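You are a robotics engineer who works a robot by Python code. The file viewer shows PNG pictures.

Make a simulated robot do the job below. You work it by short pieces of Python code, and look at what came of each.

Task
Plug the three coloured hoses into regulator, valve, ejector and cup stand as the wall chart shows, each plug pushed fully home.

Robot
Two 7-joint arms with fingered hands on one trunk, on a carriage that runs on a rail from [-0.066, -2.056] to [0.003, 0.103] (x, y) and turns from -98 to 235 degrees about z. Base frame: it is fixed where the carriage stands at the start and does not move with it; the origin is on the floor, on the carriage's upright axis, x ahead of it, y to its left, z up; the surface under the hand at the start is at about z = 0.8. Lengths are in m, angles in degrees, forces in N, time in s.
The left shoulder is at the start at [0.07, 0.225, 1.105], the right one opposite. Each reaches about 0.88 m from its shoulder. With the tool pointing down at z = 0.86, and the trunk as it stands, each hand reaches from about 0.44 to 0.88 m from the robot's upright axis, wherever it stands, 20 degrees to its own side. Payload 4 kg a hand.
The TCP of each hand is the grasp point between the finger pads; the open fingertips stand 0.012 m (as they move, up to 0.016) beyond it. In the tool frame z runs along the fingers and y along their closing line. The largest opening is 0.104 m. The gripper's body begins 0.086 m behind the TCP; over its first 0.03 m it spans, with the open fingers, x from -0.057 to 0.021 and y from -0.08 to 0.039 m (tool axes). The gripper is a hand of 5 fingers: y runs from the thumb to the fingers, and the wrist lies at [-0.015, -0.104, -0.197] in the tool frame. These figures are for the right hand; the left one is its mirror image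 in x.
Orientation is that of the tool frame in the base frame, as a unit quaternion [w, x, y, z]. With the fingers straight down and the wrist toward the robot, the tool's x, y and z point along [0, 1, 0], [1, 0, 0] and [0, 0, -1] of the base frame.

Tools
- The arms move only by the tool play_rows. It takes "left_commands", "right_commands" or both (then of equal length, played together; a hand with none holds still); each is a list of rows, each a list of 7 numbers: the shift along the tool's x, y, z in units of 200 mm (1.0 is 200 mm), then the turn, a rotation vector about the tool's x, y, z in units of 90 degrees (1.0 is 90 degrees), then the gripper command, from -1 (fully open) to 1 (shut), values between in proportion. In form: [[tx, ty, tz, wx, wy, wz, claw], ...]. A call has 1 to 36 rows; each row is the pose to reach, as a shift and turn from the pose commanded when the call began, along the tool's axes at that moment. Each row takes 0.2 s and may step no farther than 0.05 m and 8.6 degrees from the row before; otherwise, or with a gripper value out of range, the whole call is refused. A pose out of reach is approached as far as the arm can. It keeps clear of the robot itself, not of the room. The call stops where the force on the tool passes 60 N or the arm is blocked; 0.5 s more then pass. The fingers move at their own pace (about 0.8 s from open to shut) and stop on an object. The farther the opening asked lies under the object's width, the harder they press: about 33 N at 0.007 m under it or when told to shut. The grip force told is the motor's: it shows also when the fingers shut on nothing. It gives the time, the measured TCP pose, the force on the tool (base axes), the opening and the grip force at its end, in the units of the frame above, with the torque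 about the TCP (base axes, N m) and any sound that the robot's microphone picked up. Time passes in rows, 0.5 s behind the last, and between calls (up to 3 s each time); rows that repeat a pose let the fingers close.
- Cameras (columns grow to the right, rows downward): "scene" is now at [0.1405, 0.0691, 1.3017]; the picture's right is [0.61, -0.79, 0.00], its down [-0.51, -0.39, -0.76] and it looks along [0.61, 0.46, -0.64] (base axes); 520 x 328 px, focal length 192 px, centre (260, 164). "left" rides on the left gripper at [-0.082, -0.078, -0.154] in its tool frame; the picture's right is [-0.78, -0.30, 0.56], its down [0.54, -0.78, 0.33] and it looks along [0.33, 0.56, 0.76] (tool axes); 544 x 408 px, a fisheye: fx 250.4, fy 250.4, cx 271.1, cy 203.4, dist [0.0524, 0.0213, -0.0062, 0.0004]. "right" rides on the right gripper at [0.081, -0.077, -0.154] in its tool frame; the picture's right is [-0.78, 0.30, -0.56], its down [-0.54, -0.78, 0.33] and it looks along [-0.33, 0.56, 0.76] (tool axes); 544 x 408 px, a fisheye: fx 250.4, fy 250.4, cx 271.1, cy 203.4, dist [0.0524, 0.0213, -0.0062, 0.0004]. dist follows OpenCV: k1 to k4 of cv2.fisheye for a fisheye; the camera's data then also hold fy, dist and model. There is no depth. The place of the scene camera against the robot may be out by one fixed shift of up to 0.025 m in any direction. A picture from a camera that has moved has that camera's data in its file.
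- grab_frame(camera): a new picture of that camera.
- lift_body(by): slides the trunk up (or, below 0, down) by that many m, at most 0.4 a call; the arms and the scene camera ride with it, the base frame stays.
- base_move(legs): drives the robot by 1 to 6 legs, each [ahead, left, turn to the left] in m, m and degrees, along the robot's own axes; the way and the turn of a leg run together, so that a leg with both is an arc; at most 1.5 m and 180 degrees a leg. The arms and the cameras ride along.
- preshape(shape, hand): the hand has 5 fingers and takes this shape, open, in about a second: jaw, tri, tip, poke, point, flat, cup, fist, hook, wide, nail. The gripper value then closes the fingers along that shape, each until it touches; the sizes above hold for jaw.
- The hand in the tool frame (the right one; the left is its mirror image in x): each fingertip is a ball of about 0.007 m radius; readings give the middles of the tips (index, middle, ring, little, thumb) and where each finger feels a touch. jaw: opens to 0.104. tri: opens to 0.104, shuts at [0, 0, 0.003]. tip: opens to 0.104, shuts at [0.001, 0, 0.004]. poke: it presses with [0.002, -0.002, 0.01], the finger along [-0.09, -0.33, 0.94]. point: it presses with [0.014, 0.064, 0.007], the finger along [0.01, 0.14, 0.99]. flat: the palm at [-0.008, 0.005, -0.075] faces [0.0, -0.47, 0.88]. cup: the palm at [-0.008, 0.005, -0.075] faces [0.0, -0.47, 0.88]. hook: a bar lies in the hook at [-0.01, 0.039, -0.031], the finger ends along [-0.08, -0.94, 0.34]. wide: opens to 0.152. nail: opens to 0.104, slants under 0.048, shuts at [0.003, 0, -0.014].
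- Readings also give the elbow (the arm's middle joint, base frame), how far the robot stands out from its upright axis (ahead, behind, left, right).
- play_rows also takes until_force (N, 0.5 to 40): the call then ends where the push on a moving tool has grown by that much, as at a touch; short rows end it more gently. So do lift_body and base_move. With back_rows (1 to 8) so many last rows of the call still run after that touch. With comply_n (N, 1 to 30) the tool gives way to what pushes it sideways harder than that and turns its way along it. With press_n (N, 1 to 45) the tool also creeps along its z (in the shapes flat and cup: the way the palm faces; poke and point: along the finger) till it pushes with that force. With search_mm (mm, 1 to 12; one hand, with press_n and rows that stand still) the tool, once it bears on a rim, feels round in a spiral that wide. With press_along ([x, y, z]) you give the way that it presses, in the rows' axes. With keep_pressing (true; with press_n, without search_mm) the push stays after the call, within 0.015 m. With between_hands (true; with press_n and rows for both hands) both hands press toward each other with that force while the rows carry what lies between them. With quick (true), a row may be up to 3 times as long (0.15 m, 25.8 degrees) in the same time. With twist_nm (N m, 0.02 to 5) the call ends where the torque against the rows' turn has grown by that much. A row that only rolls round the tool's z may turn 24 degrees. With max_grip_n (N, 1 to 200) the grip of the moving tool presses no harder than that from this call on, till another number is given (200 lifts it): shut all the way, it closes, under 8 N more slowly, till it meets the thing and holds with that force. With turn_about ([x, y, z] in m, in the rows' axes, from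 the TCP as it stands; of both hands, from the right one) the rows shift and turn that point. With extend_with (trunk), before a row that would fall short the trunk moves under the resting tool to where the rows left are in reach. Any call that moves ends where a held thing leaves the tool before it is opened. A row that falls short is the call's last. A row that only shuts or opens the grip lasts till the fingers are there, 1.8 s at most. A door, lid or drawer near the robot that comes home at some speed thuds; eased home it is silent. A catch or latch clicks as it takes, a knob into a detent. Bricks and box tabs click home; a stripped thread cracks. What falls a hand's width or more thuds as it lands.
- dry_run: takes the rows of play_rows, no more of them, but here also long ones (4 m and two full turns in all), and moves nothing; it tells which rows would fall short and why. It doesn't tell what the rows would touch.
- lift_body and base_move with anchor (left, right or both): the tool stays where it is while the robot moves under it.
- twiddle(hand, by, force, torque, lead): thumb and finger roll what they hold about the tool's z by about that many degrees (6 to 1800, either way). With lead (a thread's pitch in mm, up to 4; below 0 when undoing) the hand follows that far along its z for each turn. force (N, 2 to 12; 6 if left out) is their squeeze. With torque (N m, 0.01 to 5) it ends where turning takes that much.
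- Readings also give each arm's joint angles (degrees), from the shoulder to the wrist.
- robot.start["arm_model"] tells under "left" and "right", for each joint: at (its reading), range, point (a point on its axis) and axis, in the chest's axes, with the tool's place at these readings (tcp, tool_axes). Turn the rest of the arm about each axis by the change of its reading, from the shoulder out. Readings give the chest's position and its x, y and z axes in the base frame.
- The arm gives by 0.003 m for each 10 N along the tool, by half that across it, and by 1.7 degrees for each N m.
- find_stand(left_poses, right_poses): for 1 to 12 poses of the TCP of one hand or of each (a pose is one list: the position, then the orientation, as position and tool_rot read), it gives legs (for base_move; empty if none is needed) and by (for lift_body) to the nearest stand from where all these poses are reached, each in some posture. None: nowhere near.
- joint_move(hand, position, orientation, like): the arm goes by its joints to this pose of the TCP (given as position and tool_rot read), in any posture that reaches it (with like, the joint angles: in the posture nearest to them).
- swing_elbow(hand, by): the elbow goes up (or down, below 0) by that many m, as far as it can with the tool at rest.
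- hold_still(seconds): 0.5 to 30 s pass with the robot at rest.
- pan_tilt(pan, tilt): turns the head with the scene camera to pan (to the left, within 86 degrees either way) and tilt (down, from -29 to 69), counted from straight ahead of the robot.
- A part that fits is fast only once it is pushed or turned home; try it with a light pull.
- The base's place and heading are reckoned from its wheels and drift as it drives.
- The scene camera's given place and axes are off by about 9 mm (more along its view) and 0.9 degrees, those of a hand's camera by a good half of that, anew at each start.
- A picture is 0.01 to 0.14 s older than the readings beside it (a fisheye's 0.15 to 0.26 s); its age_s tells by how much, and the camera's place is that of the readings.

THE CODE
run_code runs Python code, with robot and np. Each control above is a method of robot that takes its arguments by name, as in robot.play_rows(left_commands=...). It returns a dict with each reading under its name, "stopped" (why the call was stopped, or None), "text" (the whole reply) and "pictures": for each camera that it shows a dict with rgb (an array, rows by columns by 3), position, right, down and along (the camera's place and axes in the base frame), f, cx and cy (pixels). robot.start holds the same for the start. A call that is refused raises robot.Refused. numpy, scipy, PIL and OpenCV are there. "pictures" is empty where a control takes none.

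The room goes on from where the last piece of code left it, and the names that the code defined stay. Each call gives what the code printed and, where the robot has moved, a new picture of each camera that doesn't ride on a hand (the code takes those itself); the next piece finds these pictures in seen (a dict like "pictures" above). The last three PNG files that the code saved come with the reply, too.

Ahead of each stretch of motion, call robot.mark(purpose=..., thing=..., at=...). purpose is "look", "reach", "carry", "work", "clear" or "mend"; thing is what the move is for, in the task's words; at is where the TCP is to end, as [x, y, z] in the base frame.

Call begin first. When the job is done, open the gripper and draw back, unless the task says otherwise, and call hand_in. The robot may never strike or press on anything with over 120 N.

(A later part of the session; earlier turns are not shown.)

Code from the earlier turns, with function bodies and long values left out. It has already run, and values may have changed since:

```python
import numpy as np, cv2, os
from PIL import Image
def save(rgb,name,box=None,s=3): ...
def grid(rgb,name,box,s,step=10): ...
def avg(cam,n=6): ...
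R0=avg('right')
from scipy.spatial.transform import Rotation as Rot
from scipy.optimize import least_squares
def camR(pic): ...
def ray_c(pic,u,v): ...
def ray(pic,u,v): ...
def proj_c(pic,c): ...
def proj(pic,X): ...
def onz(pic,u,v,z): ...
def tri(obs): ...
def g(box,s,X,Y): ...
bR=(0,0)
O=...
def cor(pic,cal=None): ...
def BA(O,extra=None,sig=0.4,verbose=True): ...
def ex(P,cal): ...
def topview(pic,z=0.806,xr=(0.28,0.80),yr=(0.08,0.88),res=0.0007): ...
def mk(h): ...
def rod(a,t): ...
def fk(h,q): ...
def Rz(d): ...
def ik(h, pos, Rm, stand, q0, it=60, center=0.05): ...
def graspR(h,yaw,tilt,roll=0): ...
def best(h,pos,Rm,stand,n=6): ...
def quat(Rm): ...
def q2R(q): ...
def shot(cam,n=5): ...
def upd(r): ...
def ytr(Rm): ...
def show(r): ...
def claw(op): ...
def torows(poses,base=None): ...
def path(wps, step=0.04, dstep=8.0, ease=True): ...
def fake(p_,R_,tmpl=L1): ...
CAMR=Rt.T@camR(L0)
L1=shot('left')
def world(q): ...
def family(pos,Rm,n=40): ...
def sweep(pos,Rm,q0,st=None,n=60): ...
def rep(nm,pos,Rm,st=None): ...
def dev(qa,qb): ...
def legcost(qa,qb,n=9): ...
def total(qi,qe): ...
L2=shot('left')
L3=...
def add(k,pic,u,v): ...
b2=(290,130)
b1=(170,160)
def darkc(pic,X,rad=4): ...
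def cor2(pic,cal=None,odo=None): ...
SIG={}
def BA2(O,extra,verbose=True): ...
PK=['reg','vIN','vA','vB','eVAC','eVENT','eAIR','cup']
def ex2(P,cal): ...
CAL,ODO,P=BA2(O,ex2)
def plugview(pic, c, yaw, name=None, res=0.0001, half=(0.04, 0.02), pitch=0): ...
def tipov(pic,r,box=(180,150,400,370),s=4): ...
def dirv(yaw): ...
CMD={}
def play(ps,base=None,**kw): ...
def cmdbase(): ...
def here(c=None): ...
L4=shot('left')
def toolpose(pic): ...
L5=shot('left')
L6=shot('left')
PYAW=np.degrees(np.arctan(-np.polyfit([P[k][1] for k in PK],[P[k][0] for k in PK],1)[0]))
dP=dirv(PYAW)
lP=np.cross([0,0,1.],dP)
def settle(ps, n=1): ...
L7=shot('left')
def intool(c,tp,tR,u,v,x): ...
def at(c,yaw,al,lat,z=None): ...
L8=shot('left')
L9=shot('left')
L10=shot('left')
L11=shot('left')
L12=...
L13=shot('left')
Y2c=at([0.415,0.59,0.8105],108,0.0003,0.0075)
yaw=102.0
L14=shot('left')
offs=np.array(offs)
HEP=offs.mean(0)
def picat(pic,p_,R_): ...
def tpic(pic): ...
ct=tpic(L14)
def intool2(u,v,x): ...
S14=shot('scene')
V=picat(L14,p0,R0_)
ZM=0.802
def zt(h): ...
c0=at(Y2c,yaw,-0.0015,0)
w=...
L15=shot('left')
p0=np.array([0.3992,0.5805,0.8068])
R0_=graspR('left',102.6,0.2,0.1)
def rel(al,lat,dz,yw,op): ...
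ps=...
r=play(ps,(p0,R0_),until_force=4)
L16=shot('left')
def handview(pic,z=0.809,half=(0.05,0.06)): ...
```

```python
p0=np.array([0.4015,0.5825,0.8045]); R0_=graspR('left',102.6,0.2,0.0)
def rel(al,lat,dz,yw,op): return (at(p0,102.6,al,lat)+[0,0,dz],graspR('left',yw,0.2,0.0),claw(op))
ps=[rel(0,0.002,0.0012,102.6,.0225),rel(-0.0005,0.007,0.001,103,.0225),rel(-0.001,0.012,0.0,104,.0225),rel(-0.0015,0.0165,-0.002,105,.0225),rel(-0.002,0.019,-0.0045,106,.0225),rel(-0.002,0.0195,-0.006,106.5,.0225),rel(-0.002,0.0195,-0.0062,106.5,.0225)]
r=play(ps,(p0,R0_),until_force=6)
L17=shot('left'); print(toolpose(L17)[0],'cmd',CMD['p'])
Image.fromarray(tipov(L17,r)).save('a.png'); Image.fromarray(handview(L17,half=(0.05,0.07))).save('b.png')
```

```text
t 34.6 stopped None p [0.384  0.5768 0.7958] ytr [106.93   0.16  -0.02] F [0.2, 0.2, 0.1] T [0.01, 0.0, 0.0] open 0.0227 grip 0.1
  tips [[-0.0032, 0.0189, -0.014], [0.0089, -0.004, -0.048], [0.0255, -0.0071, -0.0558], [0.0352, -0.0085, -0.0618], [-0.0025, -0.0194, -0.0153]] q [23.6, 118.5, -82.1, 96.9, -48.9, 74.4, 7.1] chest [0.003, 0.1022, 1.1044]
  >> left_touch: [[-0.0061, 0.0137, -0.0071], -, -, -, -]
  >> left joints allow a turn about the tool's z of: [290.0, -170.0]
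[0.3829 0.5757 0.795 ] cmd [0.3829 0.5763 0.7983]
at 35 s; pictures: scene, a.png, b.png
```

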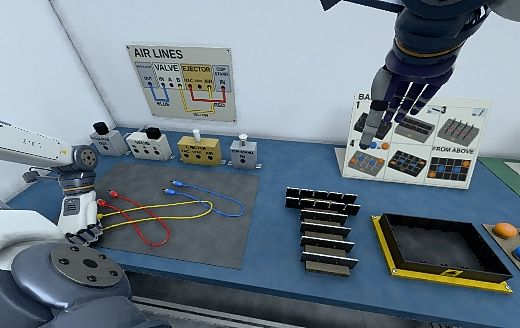

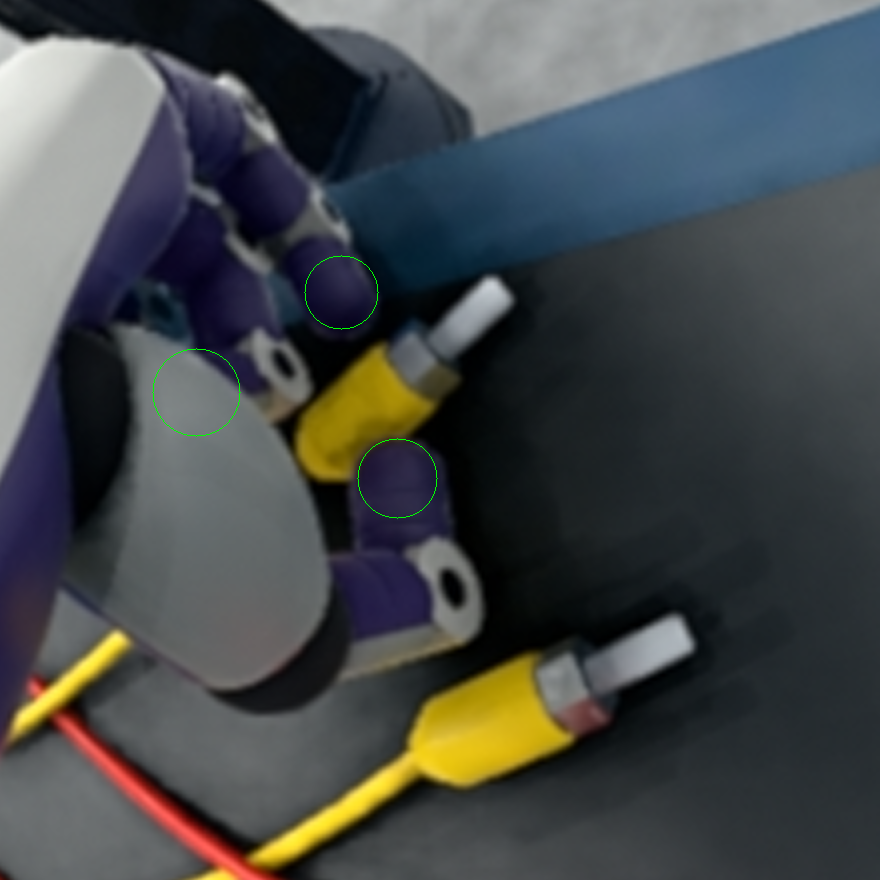

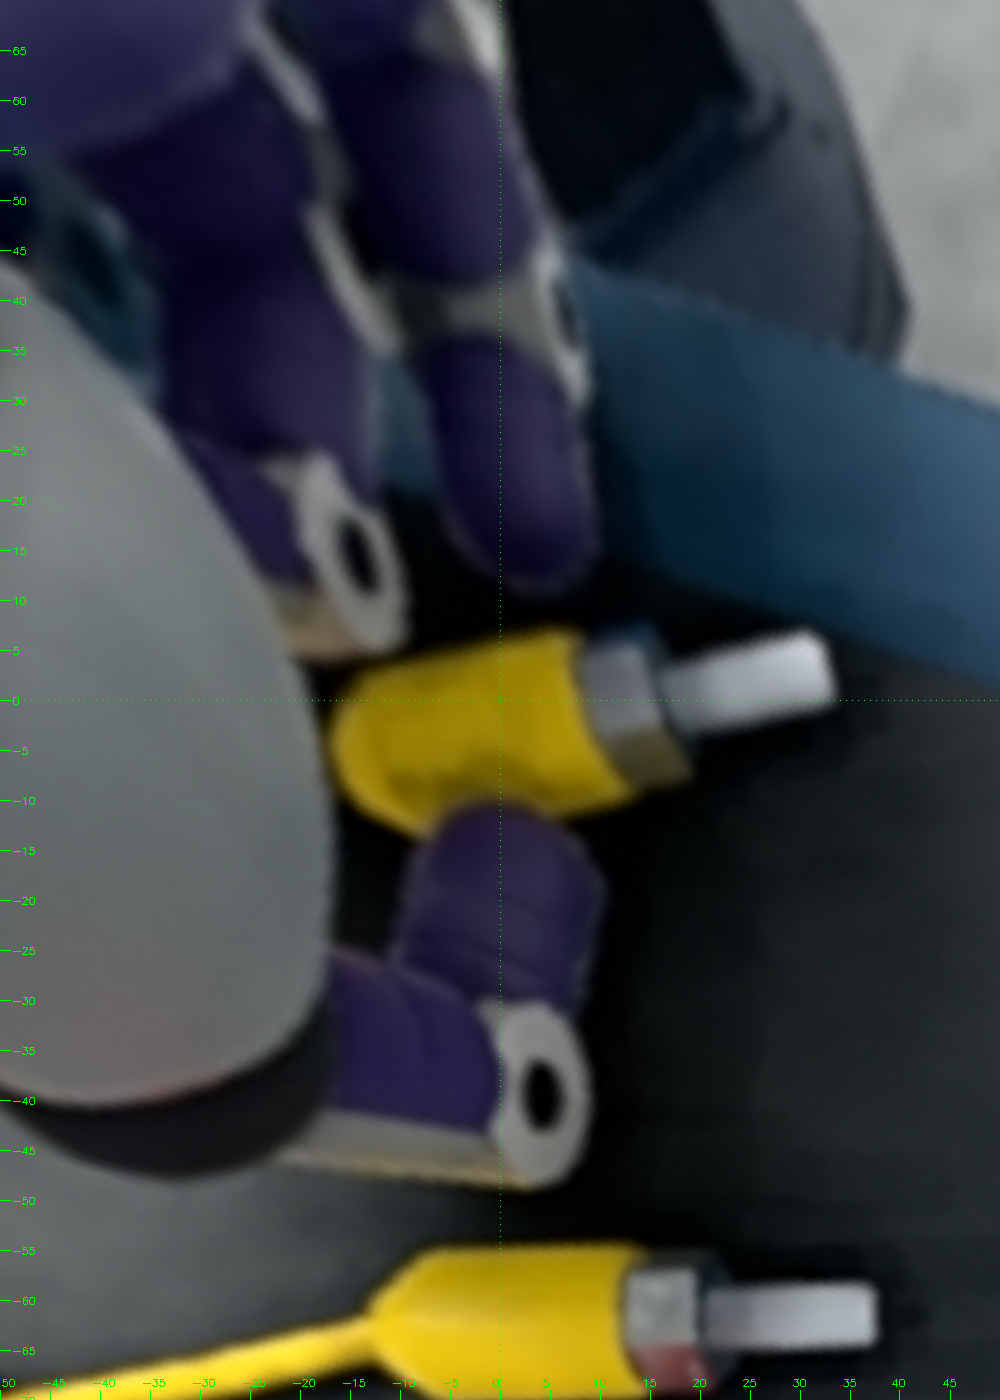

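```python
p0=np.array([0.3838,0.5766,0.7957]); R0_=graspR('left',106.9,0.2,0.0)
pc=at(p0,106.9,-0.0023,-0.0027); yaw=116.3
tg=at(pc,yaw,-0.0042,0.0)
ps=path([[*p0,106.9,0.2,0,0],[*((p0+tg)/2+[0,0,0.001]),111.6,0.2,0.3,0],[*(tg+[0,0,0.0003]),yaw,0.2,0.5,0]],step=0.004,dstep=4)
ps=[(a,b,claw(0.0225)) for a,b,c in ps]; print(len(ps))
r=play(ps,(p0,R0_))
r=robot.play_rows(left_commands=[[0,0,0,0,0,0,claw(0.0225)]]*2+[[0,0,0,0,0,0,1.0]]*2,press_n=3,max_grip_n=5); upd(r); show(r); CMD.update(c=1.0,ok=False)
L18=shot('left'); print(toolpose(L18)[0])
Image.fromarray(tipov(L18,r)).save('a.png'); Image.fromarray(handview(L18,half=(0.05,0.04))).save('b.png')
```

```text
4
t 35.7 stopped None p [0.3874 0.5699 0.7973] ytr [116.24  -0.11   0.61] F [0.2, 0.0, 0.9] T [-0.01, 0.02, -0.01] open 0.0227 grip 0.0
  tips [[-0.0032, 0.0189, -0.014], [0.0089, -0.004, -0.048], [0.0255, -0.0071, -0.0558], [0.0352, -0.0085, -0.0618], [-0.0025, -0.0194, -0.0153]] q [24.2, 118.0, -83.2, 94.6, -42.9, 75.1, 11.0] chest [0.0029, 0.1021, 1.1044]
  >> left joints allow a turn about the tool's z of: [300.0, -160.0]
t 37.4 stopped None p [0.3878 0.569  0.7949] ytr [116.24  -0.11   0.61] F [0.1, -0.6, 1.2] T [0.05, 0.0, 0.02] open 0.0121 grip 5.2
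  tips [[-0.0035, 0.0122, -0.0145], [0.009, -0.0042, -0.0512], [0.0245, -0.0067, -0.0583], [0.036, -0.0088, -0.0654], [-0.0027, -0.0147, -0.0152]] q [24.1, 117.8, -83.2, 94.5, -42.9, 74.9, 11.0] chest [0.0029, 0.1019, 1.1044]
  >> left_mean force: [-0.28, -0.11, 1.54]
  >> left_touch: [[-0.0044, 0.0088, -0.0122], -, -, -, [-0.003, -0.0079, -0.0161]]
  >> right_mean force: [0.07, -0.11, -0.17]
  >> left joints allow a turn about the tool's z of: [150.0, -160.0]
[0.3865 0.5704 0.7937]
at 37 s; pictures: scene, a.png, b.png
```

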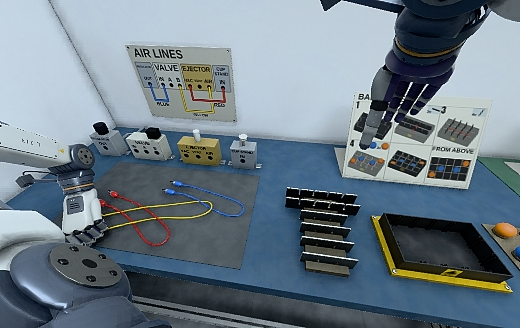

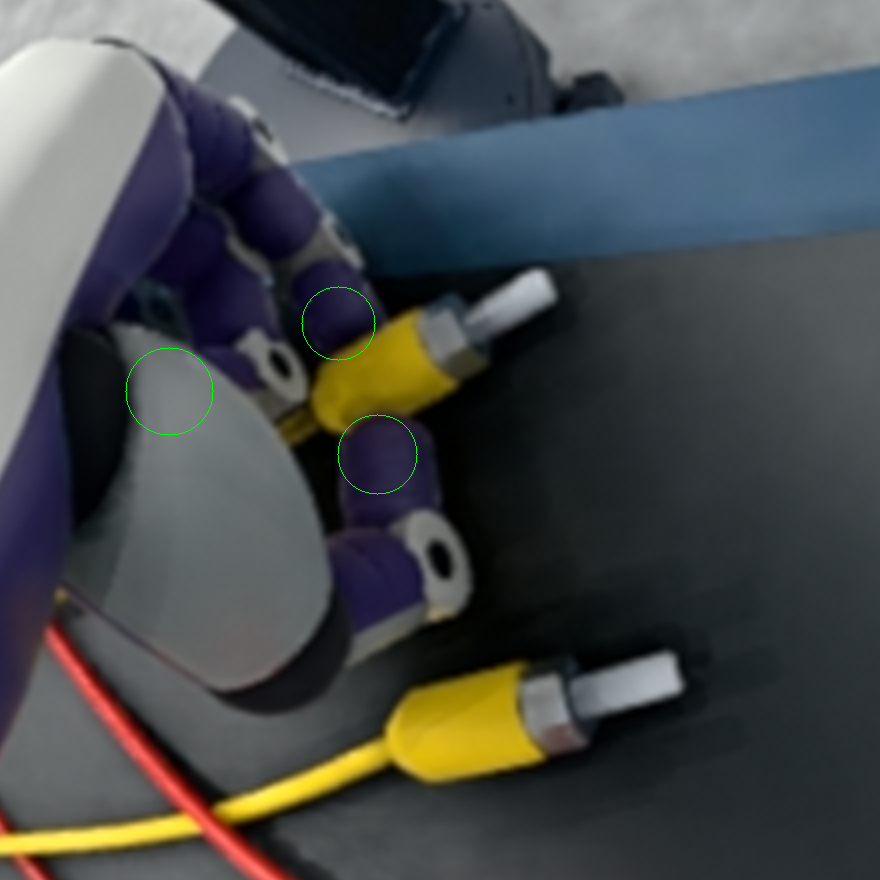

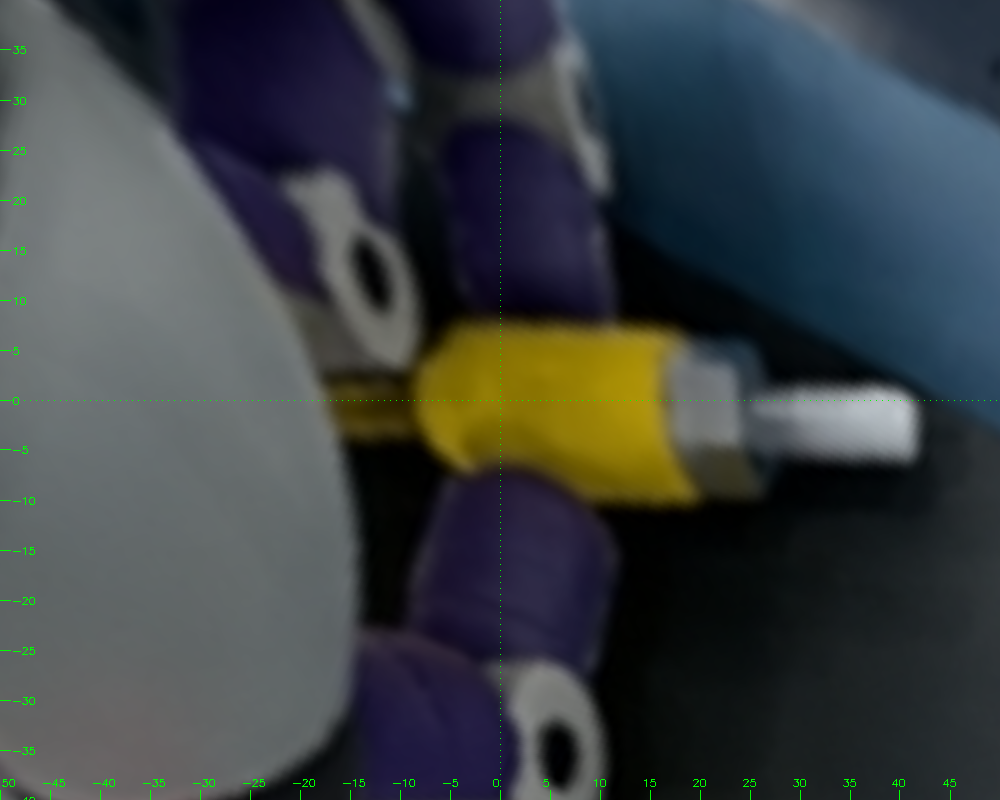

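```python
p0=np.array([0.3876,0.5695,0.7949]); R0_=graspR('left',116.25,-0.1,0.6)
ps=[(p0+[0,0,dz],R0_,1.0) for dz in (0.004,0.011,0.019,0.026,0.029,0.030)]
robot.mark(purpose='carry',thing='yellow hose plug to valve B',at=[0.63,0.562,0.826])
r=play(ps,(p0,R0_))
L19=shot('left'); print(toolpose(L19)[0])
def inhand(pic,z=-0.0142,half=(0.05,0.02)):
    Rm=graspR('left',0,0,0); return plugview(picat(pic,np.zeros(3),Rm),[0,0,-z],0,half=half)
Image.fromarray(tipov(L19,r)).save('a.png'); Image.fromarray(np.vstack([inhand(L18),inhand(L19)])).save('b.png')
```

```text
t 38.9 stopped None p [0.3872 0.5697 0.8248] ytr [116.15  -0.11   0.61] F [-0.2, -0.3, -1.1] T [-0.04, -0.02, -0.02] open 0.0104 grip 5.1
  tips [[-0.0025, 0.0121, -0.014], [0.0094, -0.0032, -0.0574], [0.0242, -0.0057, -0.0642], [0.0361, -0.006, -0.0696], [-0.0025, -0.0146, -0.0145]] q [24.1, 121.7, -81.2, 96.4, -42.2, 77.7, 11.0] chest [0.0031, 0.1022, 1.1044]
  >> left_touch: [[-0.0026, 0.0063, -0.0142], -, -, -, [-0.0033, -0.0082, -0.0152]]
  >> left joints allow a turn about the tool's z of: [180.0, -150.0]
[0.3859 0.5686 0.8229]
at 39 s; pictures: scene, a.png, b.png
```

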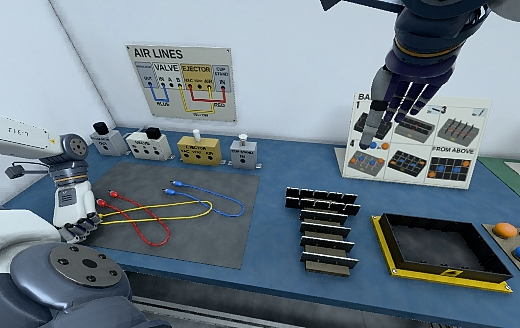

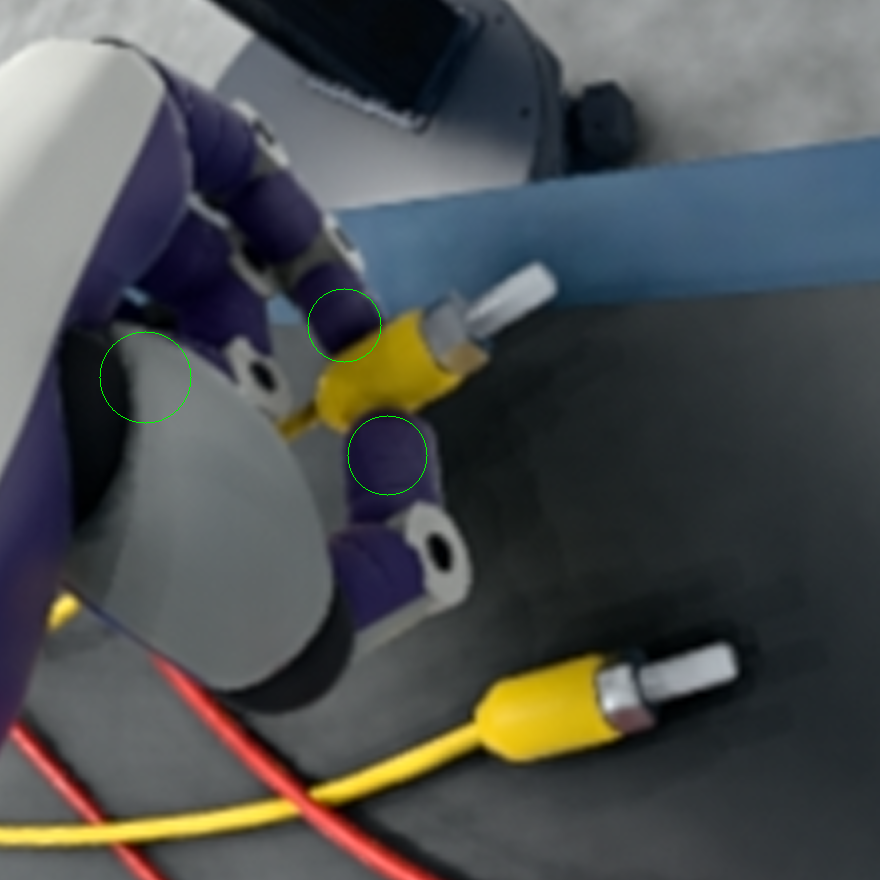

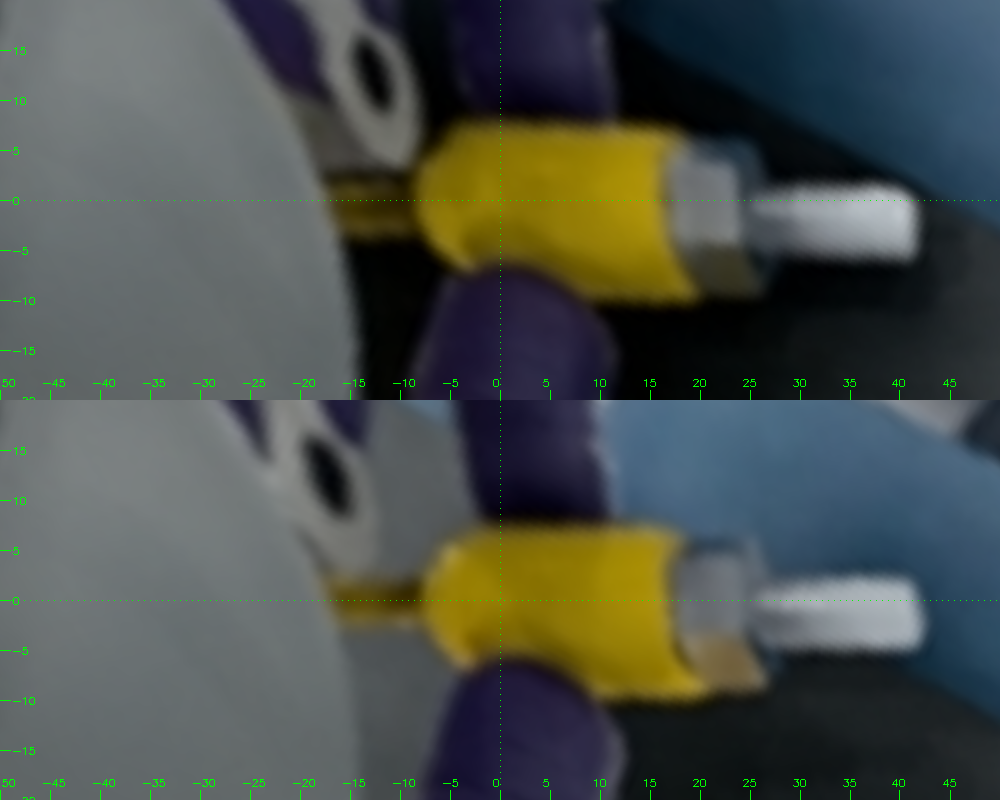

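```python
pre=P['vB']-0.10*dP+[0,0,-0.0145]+0.001*lP
h=here(); 
w=[h,[0.45,0.567,0.846,88,0,0.3,1],[0.56,0.562,0.838,25,0,0,1],[*pre,PYAW+1,0,0,1]]
ps=settle(path(w,step=0.025,dstep=7),2); print(len(ps)); d=robot.dry_run(left_commands=torows(ps,cmdbase()))['text']; print(d)
if d.startswith('every row'):
    robot.mark(purpose='carry',thing='yellow hose plug to valve B',at=pre.tolist())
    r=play(ps,cmdbase(),max_grip_n=9)
    L20=shot('left'); tp,tR=toolpose(L20); print('cam-derived',tp,ytr(tR),'cmd',pre)
    save(L20['rgb'],'a.png',None,2); Image.fromarray(np.vstack([inhand(L19),inhand(L20)])).save('b.png')
```

```text
20
every row is in reach
left fingertips at the last pose, as now bent (base frame): [[0.626, 0.575, 0.839], [0.614, 0.56, 0.882], [0.598, 0.557, 0.889], [0.586, 0.557, 0.894], [0.626, 0.549, 0.84]]
t 43.2 stopped None p [0.6239 0.5619 0.8251] ytr [-0.8   0.11  0.12] F [0.6, -0.1, -0.1] T [0.02, -0.05, 0.01] open 0.0091 grip 8.9
  tips [[-0.0028, 0.0109, -0.0141], [0.0093, -0.0013, -0.0586], [0.0245, -0.0048, -0.0654], [0.0368, -0.0063, -0.0699], [-0.0015, -0.0136, -0.0147]] q [11.0, 105.8, -43.0, 94.3, -109.4, 77.0, -54.2] chest [0.0031, 0.1022, 1.1039]
  >> left_touch: [[-0.0034, 0.0064, -0.0143], -, -, -, [-0.0043, -0.0094, -0.0161]]
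  >> left joints allow a turn about the tool's z of: [200.0, -330.0]
cam-derived [0.6225 0.5633 0.8238] [-0.5784  0.025  -0.0152] cmd [0.6227 0.5612 0.8262]
at 43 s; pictures: scene, a.png, b.png
```

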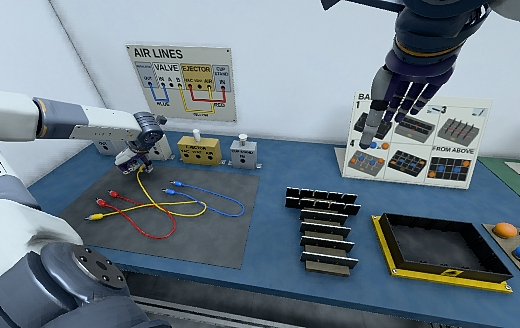

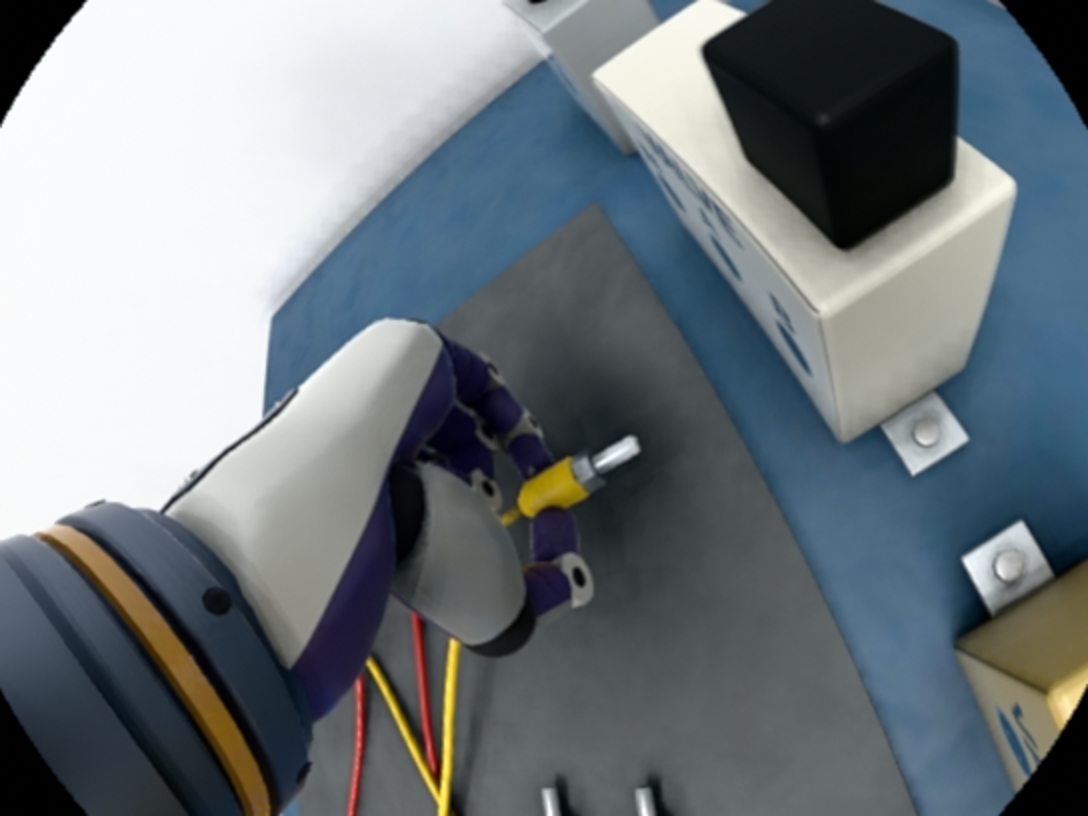

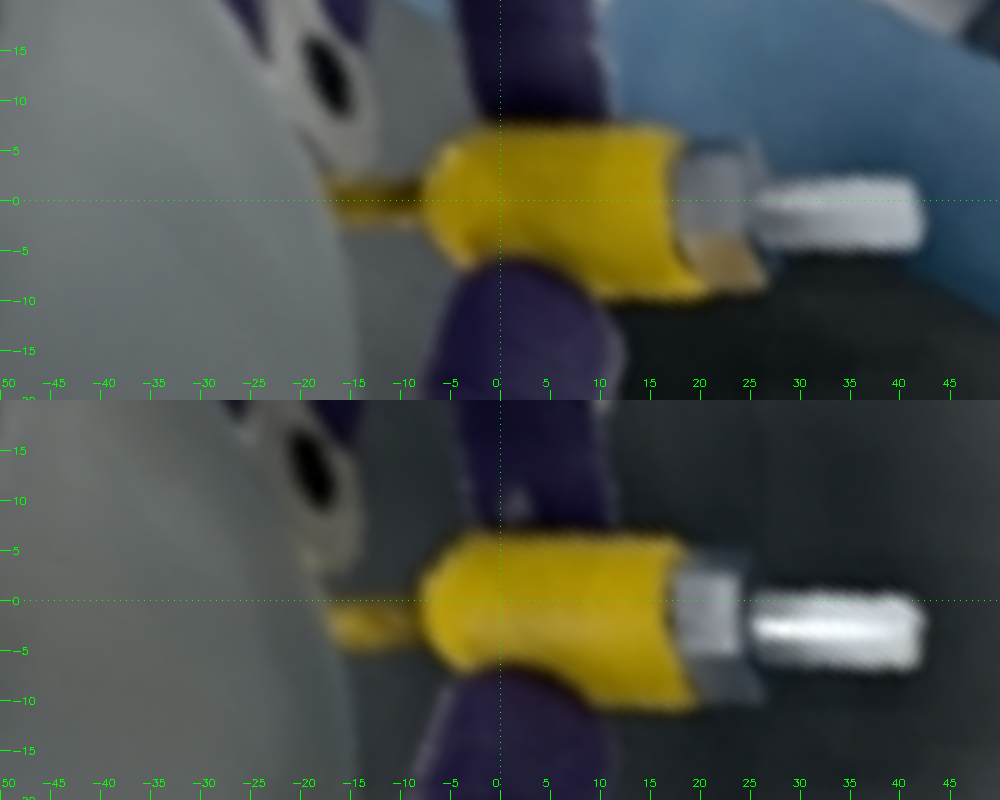

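```python
grid(L20['rgb'],'a.png',(280,0,520,240),5)
grid(L1['rgb'],'b.png',(170,290,280,408),9,5)
grid(R0['rgb'],'c.png',(10,5,100,90),11,5)
for k in ('vB','vA','vIN','eVAC','mat_fl'): print(k,proj(cor2(L20),P[k]).round(1),proj(cor2(picat(L20,*cmdbase())),P[k]).round(1))
```

```text
vB [395.4 170.5] [393.9 170.5]
vA [361.1 126.1] [359.9 126.5]
vIN [334.   93.9] [332.9  94.6]
eVAC [508.3 368.4] [506.9 366.2]
mat_fl [293.8 101.7] [293.  102.5]
at 43 s; pictures: a.png, b.png, c.png
```

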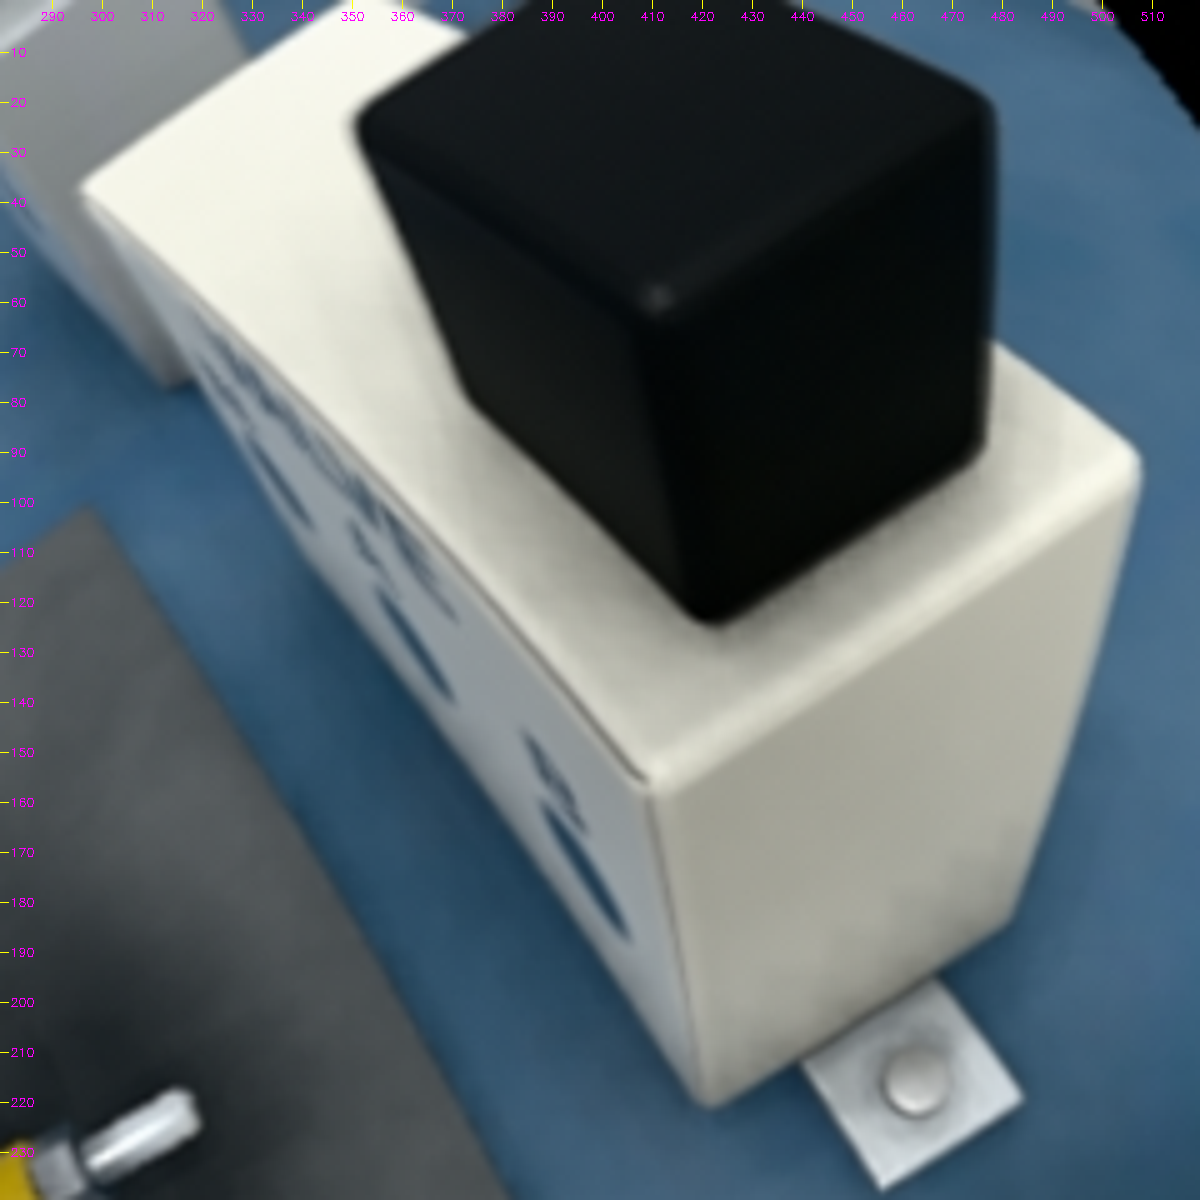

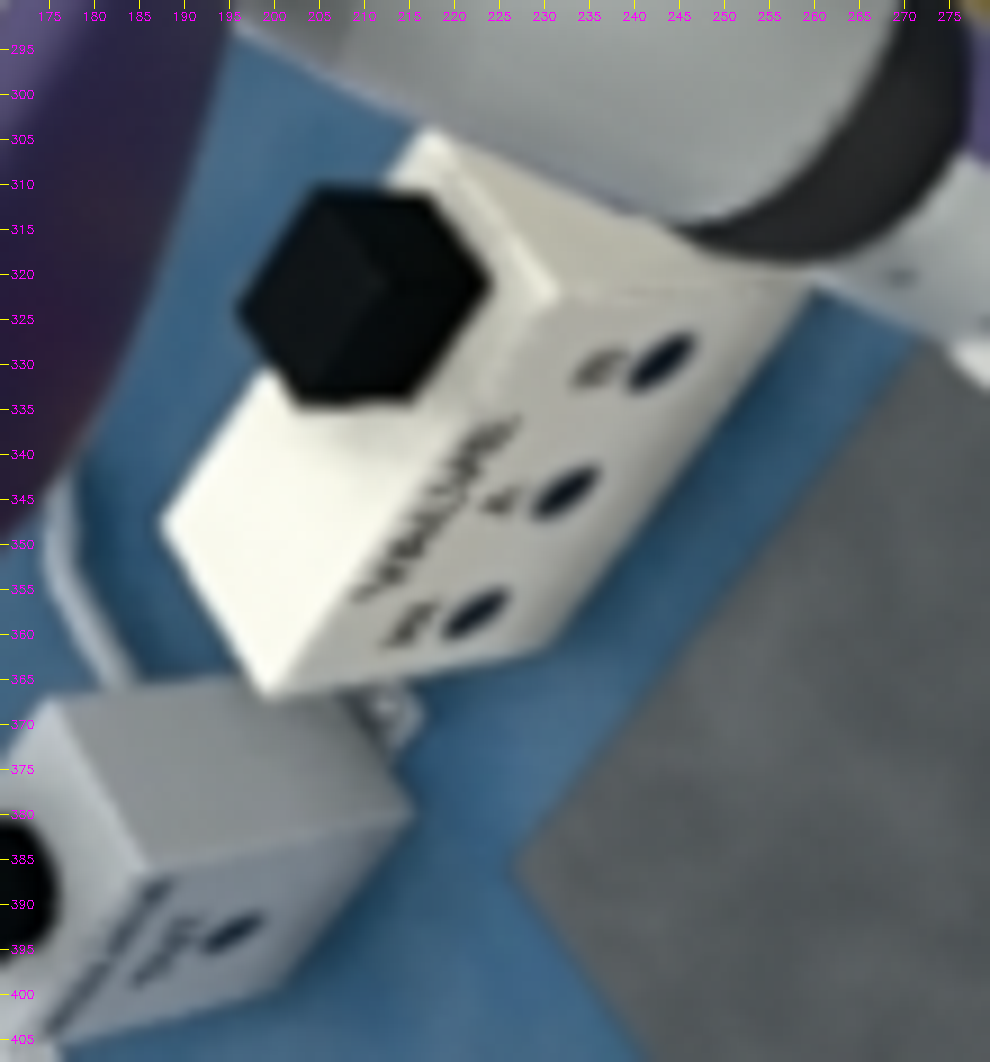

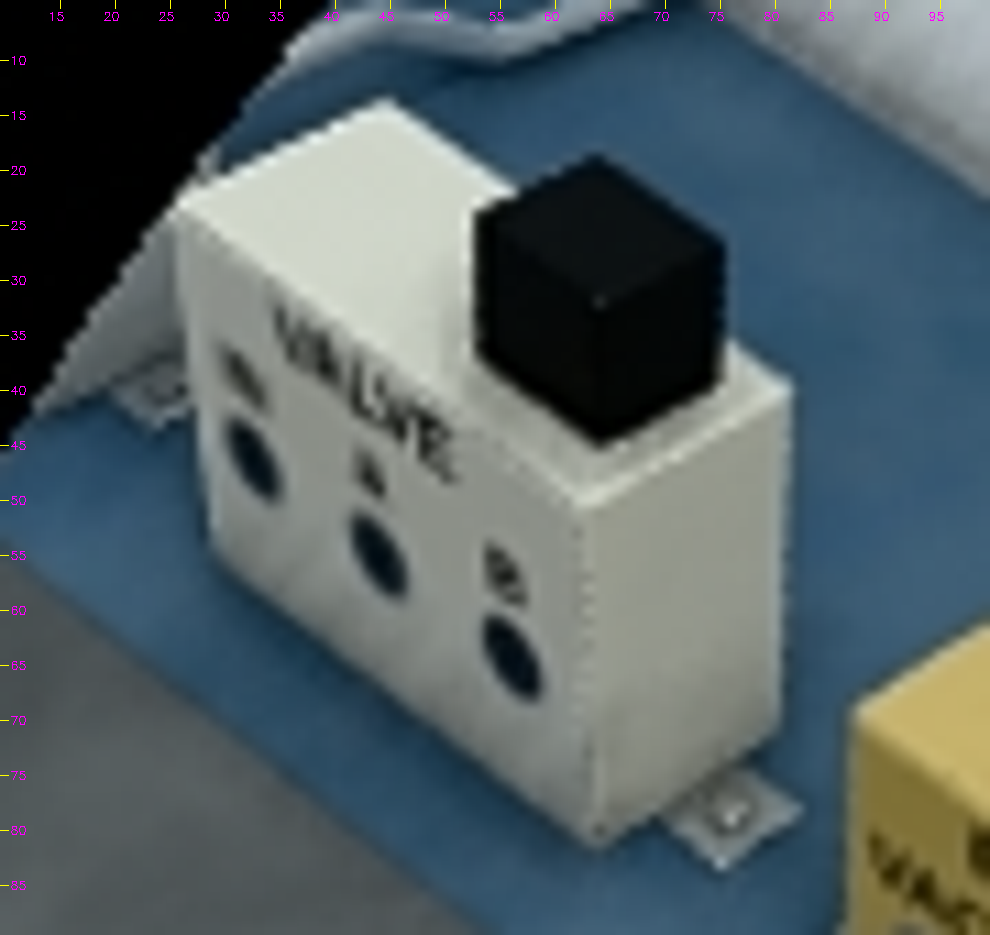

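```python
b20=(280,0)
for k,xy in {'vB':(586,870),'vA':(417,645),'vIN':(280,480),'mat_fl':(89,506),'v_tr':(652,785),'v_tl':(80,188),'v_btr':(1143,462),'v_br':(706,1110),'v_screw':(913,1083),'sol':(659,296)}.items(): add(k,L20,*g(b20,5,*xy))
for k,xy in {'v_tr':(560,294),'v_tl':(270,700),'v_btr':(430,127),'sol':(380,283)}.items(): add(k,L1,*g((170,290),9,*xy))
for k,xy in {'v_tr':(583,502),'v_tl':(172,206),'v_btr':(793,385),'v_br':(596,850),'v_screw':(730,813),'sol':(599,301)}.items(): add(k,R0,*g((10,5),11,*xy))
for k,xy in {'v_br':(246,1229),'v_screw':(220,1149),'v_btr':(0,0)}.items():
    if xy!=(0,0): add(k,L2,*g(b2,5,*xy))
add('e_screw',L2,*g(b2,5,439,581)); add('e_screw',R0,*g(bR,5,729,656)); add('e_screw',L1,*g(b1,5,713,330))
import inspect
PPN=[0.0008]*3+[np.radians(0.07)]*3
def BA3(O,extra,verbose=True):
    keys=[k for k in O if len(O[k])>1]; pics=[]
    for k in keys:
        for p,u,v in O[k]:
            if not any(p is a for a in pics): pics.append(p)
    X0=np.array([tri([(cor2(p),u,v) for p,u,v in O[k]])[0] if k not in P else P[k] for k in keys]); cams=['scene','left','right']
    pr={'scene':[.015]*3+[np.radians(.6)]*3,'left':[.003]*3+[np.radians(.35)]*3,'right':[.003]*3+[np.radians(.35)]*3}
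    ob=[np.array([(i,u,v,SIG.get(k,0.6)*p.get('sg',1)) for i,k in enumerate(keys) for p,u,v in O[k] if p is pic]) for pic in pics]
    npp=len(pics)*6
    def un(x): return {c:x[6*i:6*i+6] for i,c in enumerate(cams)},x[18:21],x[21:21+npp].reshape(-1,6),x[21+npp:].reshape(-1,3)
    R0s=[camR(p) for p in pics]
    def pose(j,cal,odo,pp):
        p=pics[j]; c=cal[p['cam']]+pp[j]; pos=p['position']+R0s[j]@c[:3]; Rm=R0s[j]@Rot.from_rotvec(c[3:]).as_matrix()
        if p.get('old'):
            B=rod(np.array([0,0,1.]),odo[2]); pos=B@pos+[odo[0],odo[1],0]; Rm=B@Rm
        return pos,Rm
    def f(x):
        cal,odo,pp,X=un(x); res=[]
        for j,p in enumerate(pics):
            pos,Rm=pose(j,cal,odo,pp); o=ob[j]
            res.append(((proj_c(p,(X[o[:,0].astype(int)]-pos)@Rm)-o[:,1:3])/o[:,3:4]).ravel())
        for c in cams: res.append(cal[c]/pr[c])
        res.append(odo/[0.003,0.003,np.radians(0.3)]); res.append((pp/PPN).ravel())
        res.append(np.array(extra(dict(zip(keys,X)),cal)))
        return np.concatenate(res)
    x0=np.concatenate([CAL[c] for c in cams]+[ODO,np.zeros(npp),X0.ravel()])
    s=least_squares(f,x0,loss='soft_l1',x_scale=0.001,max_nfev=40); cal,odo,pp,X=un(s.x); Pn=dict(zip(keys,X))
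    poses={id(p):pose(j,cal,odo,pp) for j,p in enumerate(pics)}
    if verbose:
        for i,c in enumerate(cams): print(c,(cal[c][:3]*1000).round(1),np.degrees(cal[c][3:]).round(2))
        print('cost',s.cost)
        for k in keys: print(k,Pn[k],'maxres',max(np.abs(proj_c(p,(Pn[k]-poses[id(p)][0])@poses[id(p)][1])-[u,v]).max() for p,u,v in O[k]).round(1))
    return cal,odo,Pn,poses
L20['sg']=1.5
cal3,odo3,P3,poses3=BA3(O,ex2)
def to_tool(X,pos,Rm):
    # world point -> tool frame, through the fitted camera pose and the fixed hand-eye
    ct=tpic(L20); return ct['position']+camR(ct)@(Rm.T@(X-pos))
pos,Rm=poses3[id(L20)]
for k in ('vB','vA','vIN','mat_fl'):
    t=to_tool(P3[k],pos,Rm); print(k,'tool',t,'via cmd',CMD['p']+CMD['R']@t)
```

```text
scene [7.5 4.9 3.3] [-0.03  0.67  0.09]
left [-6.6 -1.2 -1.6] [-0.02  0.04 -0.22]
right [ 3.9  4.2 -1.2] [ 0.2  -0.04 -0.31]
cost 35.04063538806567
reg [0.7299 0.781  0.8396] maxres 0.1
vIN [0.7256 0.6449 0.8395] maxres 0.2
vA [0.724  0.6005 0.8395] maxres 0.2
vB [0.7225 0.5567 0.8397] maxres 0.1
eVAC [0.7192 0.4338 0.8396] maxres 0.1
eVENT [0.7175 0.386  0.8396] maxres 0.2
eAIR [0.7161 0.3377 0.8396] maxres 0.1
cup [0.7123 0.2104 0.8396] maxres 0.1
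B1 [0.5979 0.4211 0.8092] maxres 0.6
B2 [0.5589 0.4297 0.8091] maxres 0.7
R1 [0.5254 0.6077 0.8092] maxres 0.1
R2 [0.4888 0.6232 0.8092] maxres 0.4
Y1 [0.4392 0.5987 0.8091] maxres 0.3
Y2 [0.4016 0.586  0.8089] maxres 0.2
e_tl [0.7194 0.4561 0.8918] maxres 0.4
e_tr [0.715  0.3135 0.8924] maxres 1.2
e_btl [0.7743 0.4561 0.8905] maxres 0.3
e_btr [0.768  0.3122 0.8929] maxres 0.4
e_br [0.7161 0.3148 0.7997] maxres 0.6
c_tl [0.7138 0.254  0.8914] maxres 0.9
c_tr [0.7109 0.1666 0.8923] maxres 0.4
mat_fr [0.6787 0.142  0.8008] maxres 0.7
mat_nr [0.3497 0.1519 0.8008] maxres 1.3
mat_nl [0.3676 0.7314 0.8008] maxres 1.3
mat_fl [0.6961 0.7192 0.8007] maxres 0.9
v_tr [0.7223 0.5334 0.893 ] maxres 0.9
v_tl [0.7271 0.6677 0.8911] maxres 0.3
v_btr [0.7747 0.5316 0.8923] maxres 0.6
v_br [0.7219 0.5336 0.8012] maxres 0.5
v_screw [0.7488 0.5206 0.7996] maxres 0.4
sol [0.7353 0.5417 0.9281] maxres 0.2
e_screw [0.7411 0.2996 0.8008] maxres 0.1
vB tool [-0.1004 -0.0053 -0.014 ] via cmd [0.723  0.5545 0.8402]
vA tool [-0.1015  0.0386 -0.0139] via cmd [0.7247 0.5984 0.8401]
vIN tool [-0.1027  0.0831 -0.0139] via cmd [0.7266 0.6428 0.8401]
mat_fl tool [-0.0725  0.157   0.0248] via cmd [0.6975 0.7172 0.8014]
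at 43 s; pictures: none, as the robot has not moved
```

```python
CAL,ODO,P=cal3,odo3,P3
PYAW=np.degrees(np.arctan(-np.polyfit([P[k][1] for k in PK],[P[k][0] for k in PK],1)[0])); print('port yaw',PYAW); dP=dirv(PYAW); lP=np.cross([0,0,1.],dP)
port=CMD['p']+CMD['R']@to_tool(P['vB'],*poses3[id(L20)])
Image.fromarray(inhand(L20,-0.0148)).save('c.png')
tipt=np.array([-0.0423,-0.0032,-0.0148]); hyaw=PYAW+1.5; Rin=graspR('left',hyaw,0,0)
face=port-Rin@tipt; print('face tcp',face)
tg=face-0.015*dP
ps=settle(path([here(),[*tg,hyaw,0,0,1]],step=0.012),2)
robot.mark(purpose='carry',thing='yellow hose plug to valve B',at=face.tolist())
r=play(ps,cmdbase(),max_grip_n=14)
L21=shot('left'); print(toolpose(L21)[0],'cmd',tg)
save(L21['rgb'],'a.png',None,2); Image.fromarray(np.vstack([inhand(L20,-0.0148),inhand(L21,-0.0148)])).save('b.png')
```

```text
port yaw -1.7610506182352823
face tcp [0.6809 0.5586 0.8254]
t 44.9 stopped None p [0.6675 0.56   0.8238] ytr [-0.34 -0.11 -0.  ] F [0.1, 0.0, 0.4] T [0.02, 0.02, 0.0] open 0.0088 grip 14.2
  tips [[-0.004, 0.0101, -0.0143], [0.0093, -0.0013, -0.0586], [0.0257, -0.004, -0.0663], [0.0368, -0.0046, -0.0701], [-0.0033, -0.0143, -0.0148]] q [10.2, 94.7, -30.4, 83.5, -117.0, 86.4, -62.1] chest [0.0031, 0.1022, 1.1039]
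  >> left_touch: [[-0.0032, 0.0061, -0.0142], -, -, -, [-0.0036, -0.0084, -0.0148]]
  >> left joints allow a turn about the tool's z of: [70.0, -80.0]
[0.6653 0.5614 0.8231] cmd [0.666  0.5591 0.8254]
at 45 s; pictures: scene, c.png, a.png, b.png
```

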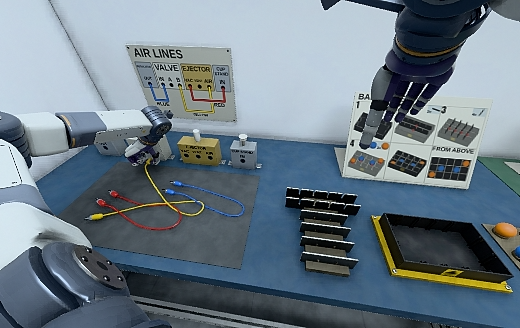

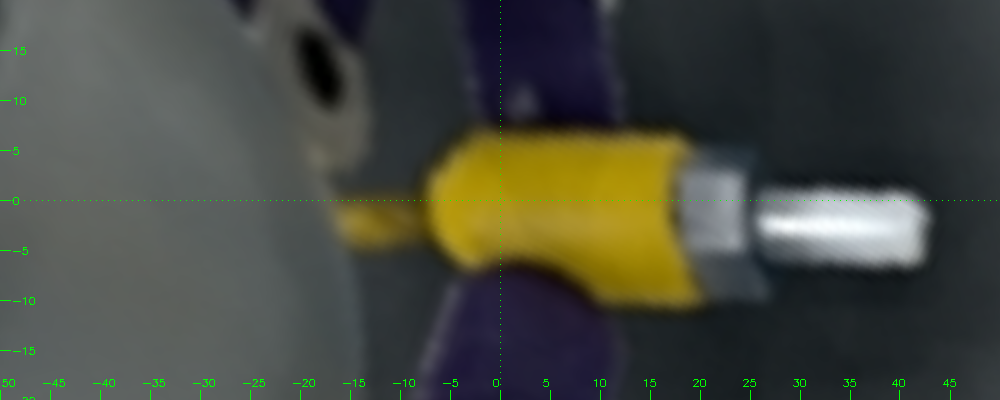

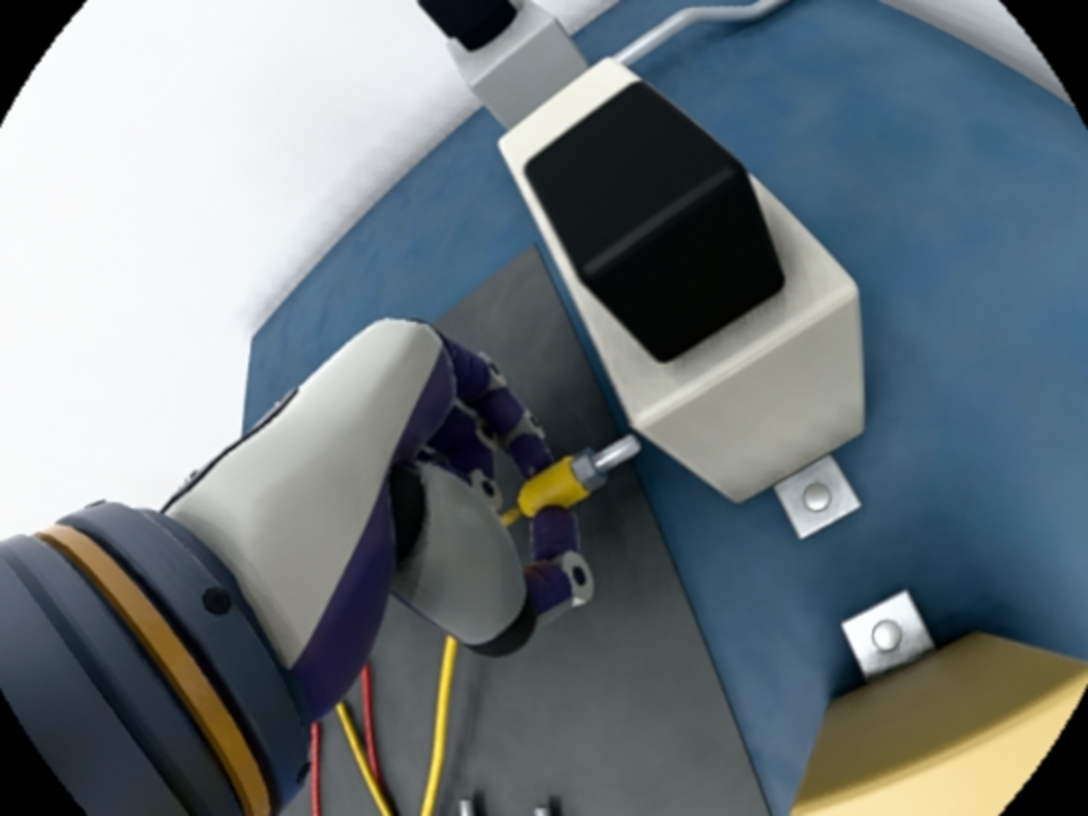

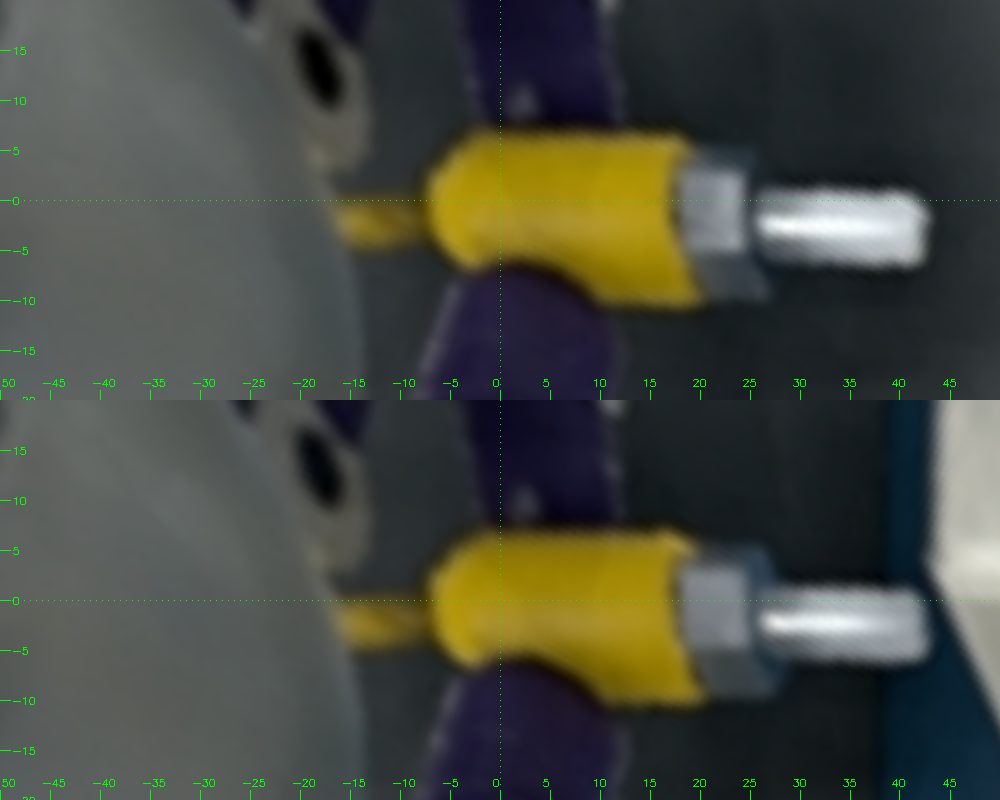

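```python
def overlay(pic,keys,box,s=5,c=None):
    grid(pic['rgb'],'tmp_.png',box,s); im=np.array(Image.open('tmp_.png')).copy(); os.remove('tmp_.png'); c=c or cor2(pic)
    for k in keys:
        uv=proj(c,P[k] if isinstance(k,str) else k); X,Y=int((uv[0]-box[0]+.5)*s),int((uv[1]-box[1]+.5)*s)
        cv2.drawMarker(im,(X,Y),(255,0,0),cv2.MARKER_CROSS,10,1)
    return im
Image.fromarray(overlay(L21,['v_tr','v_br','v_screw','v_tl','v_btr','mat_fl','sol','vB'],(235,55,445,280))).save('a.png')
```

```text
at 45 s; pictures: a.png
```

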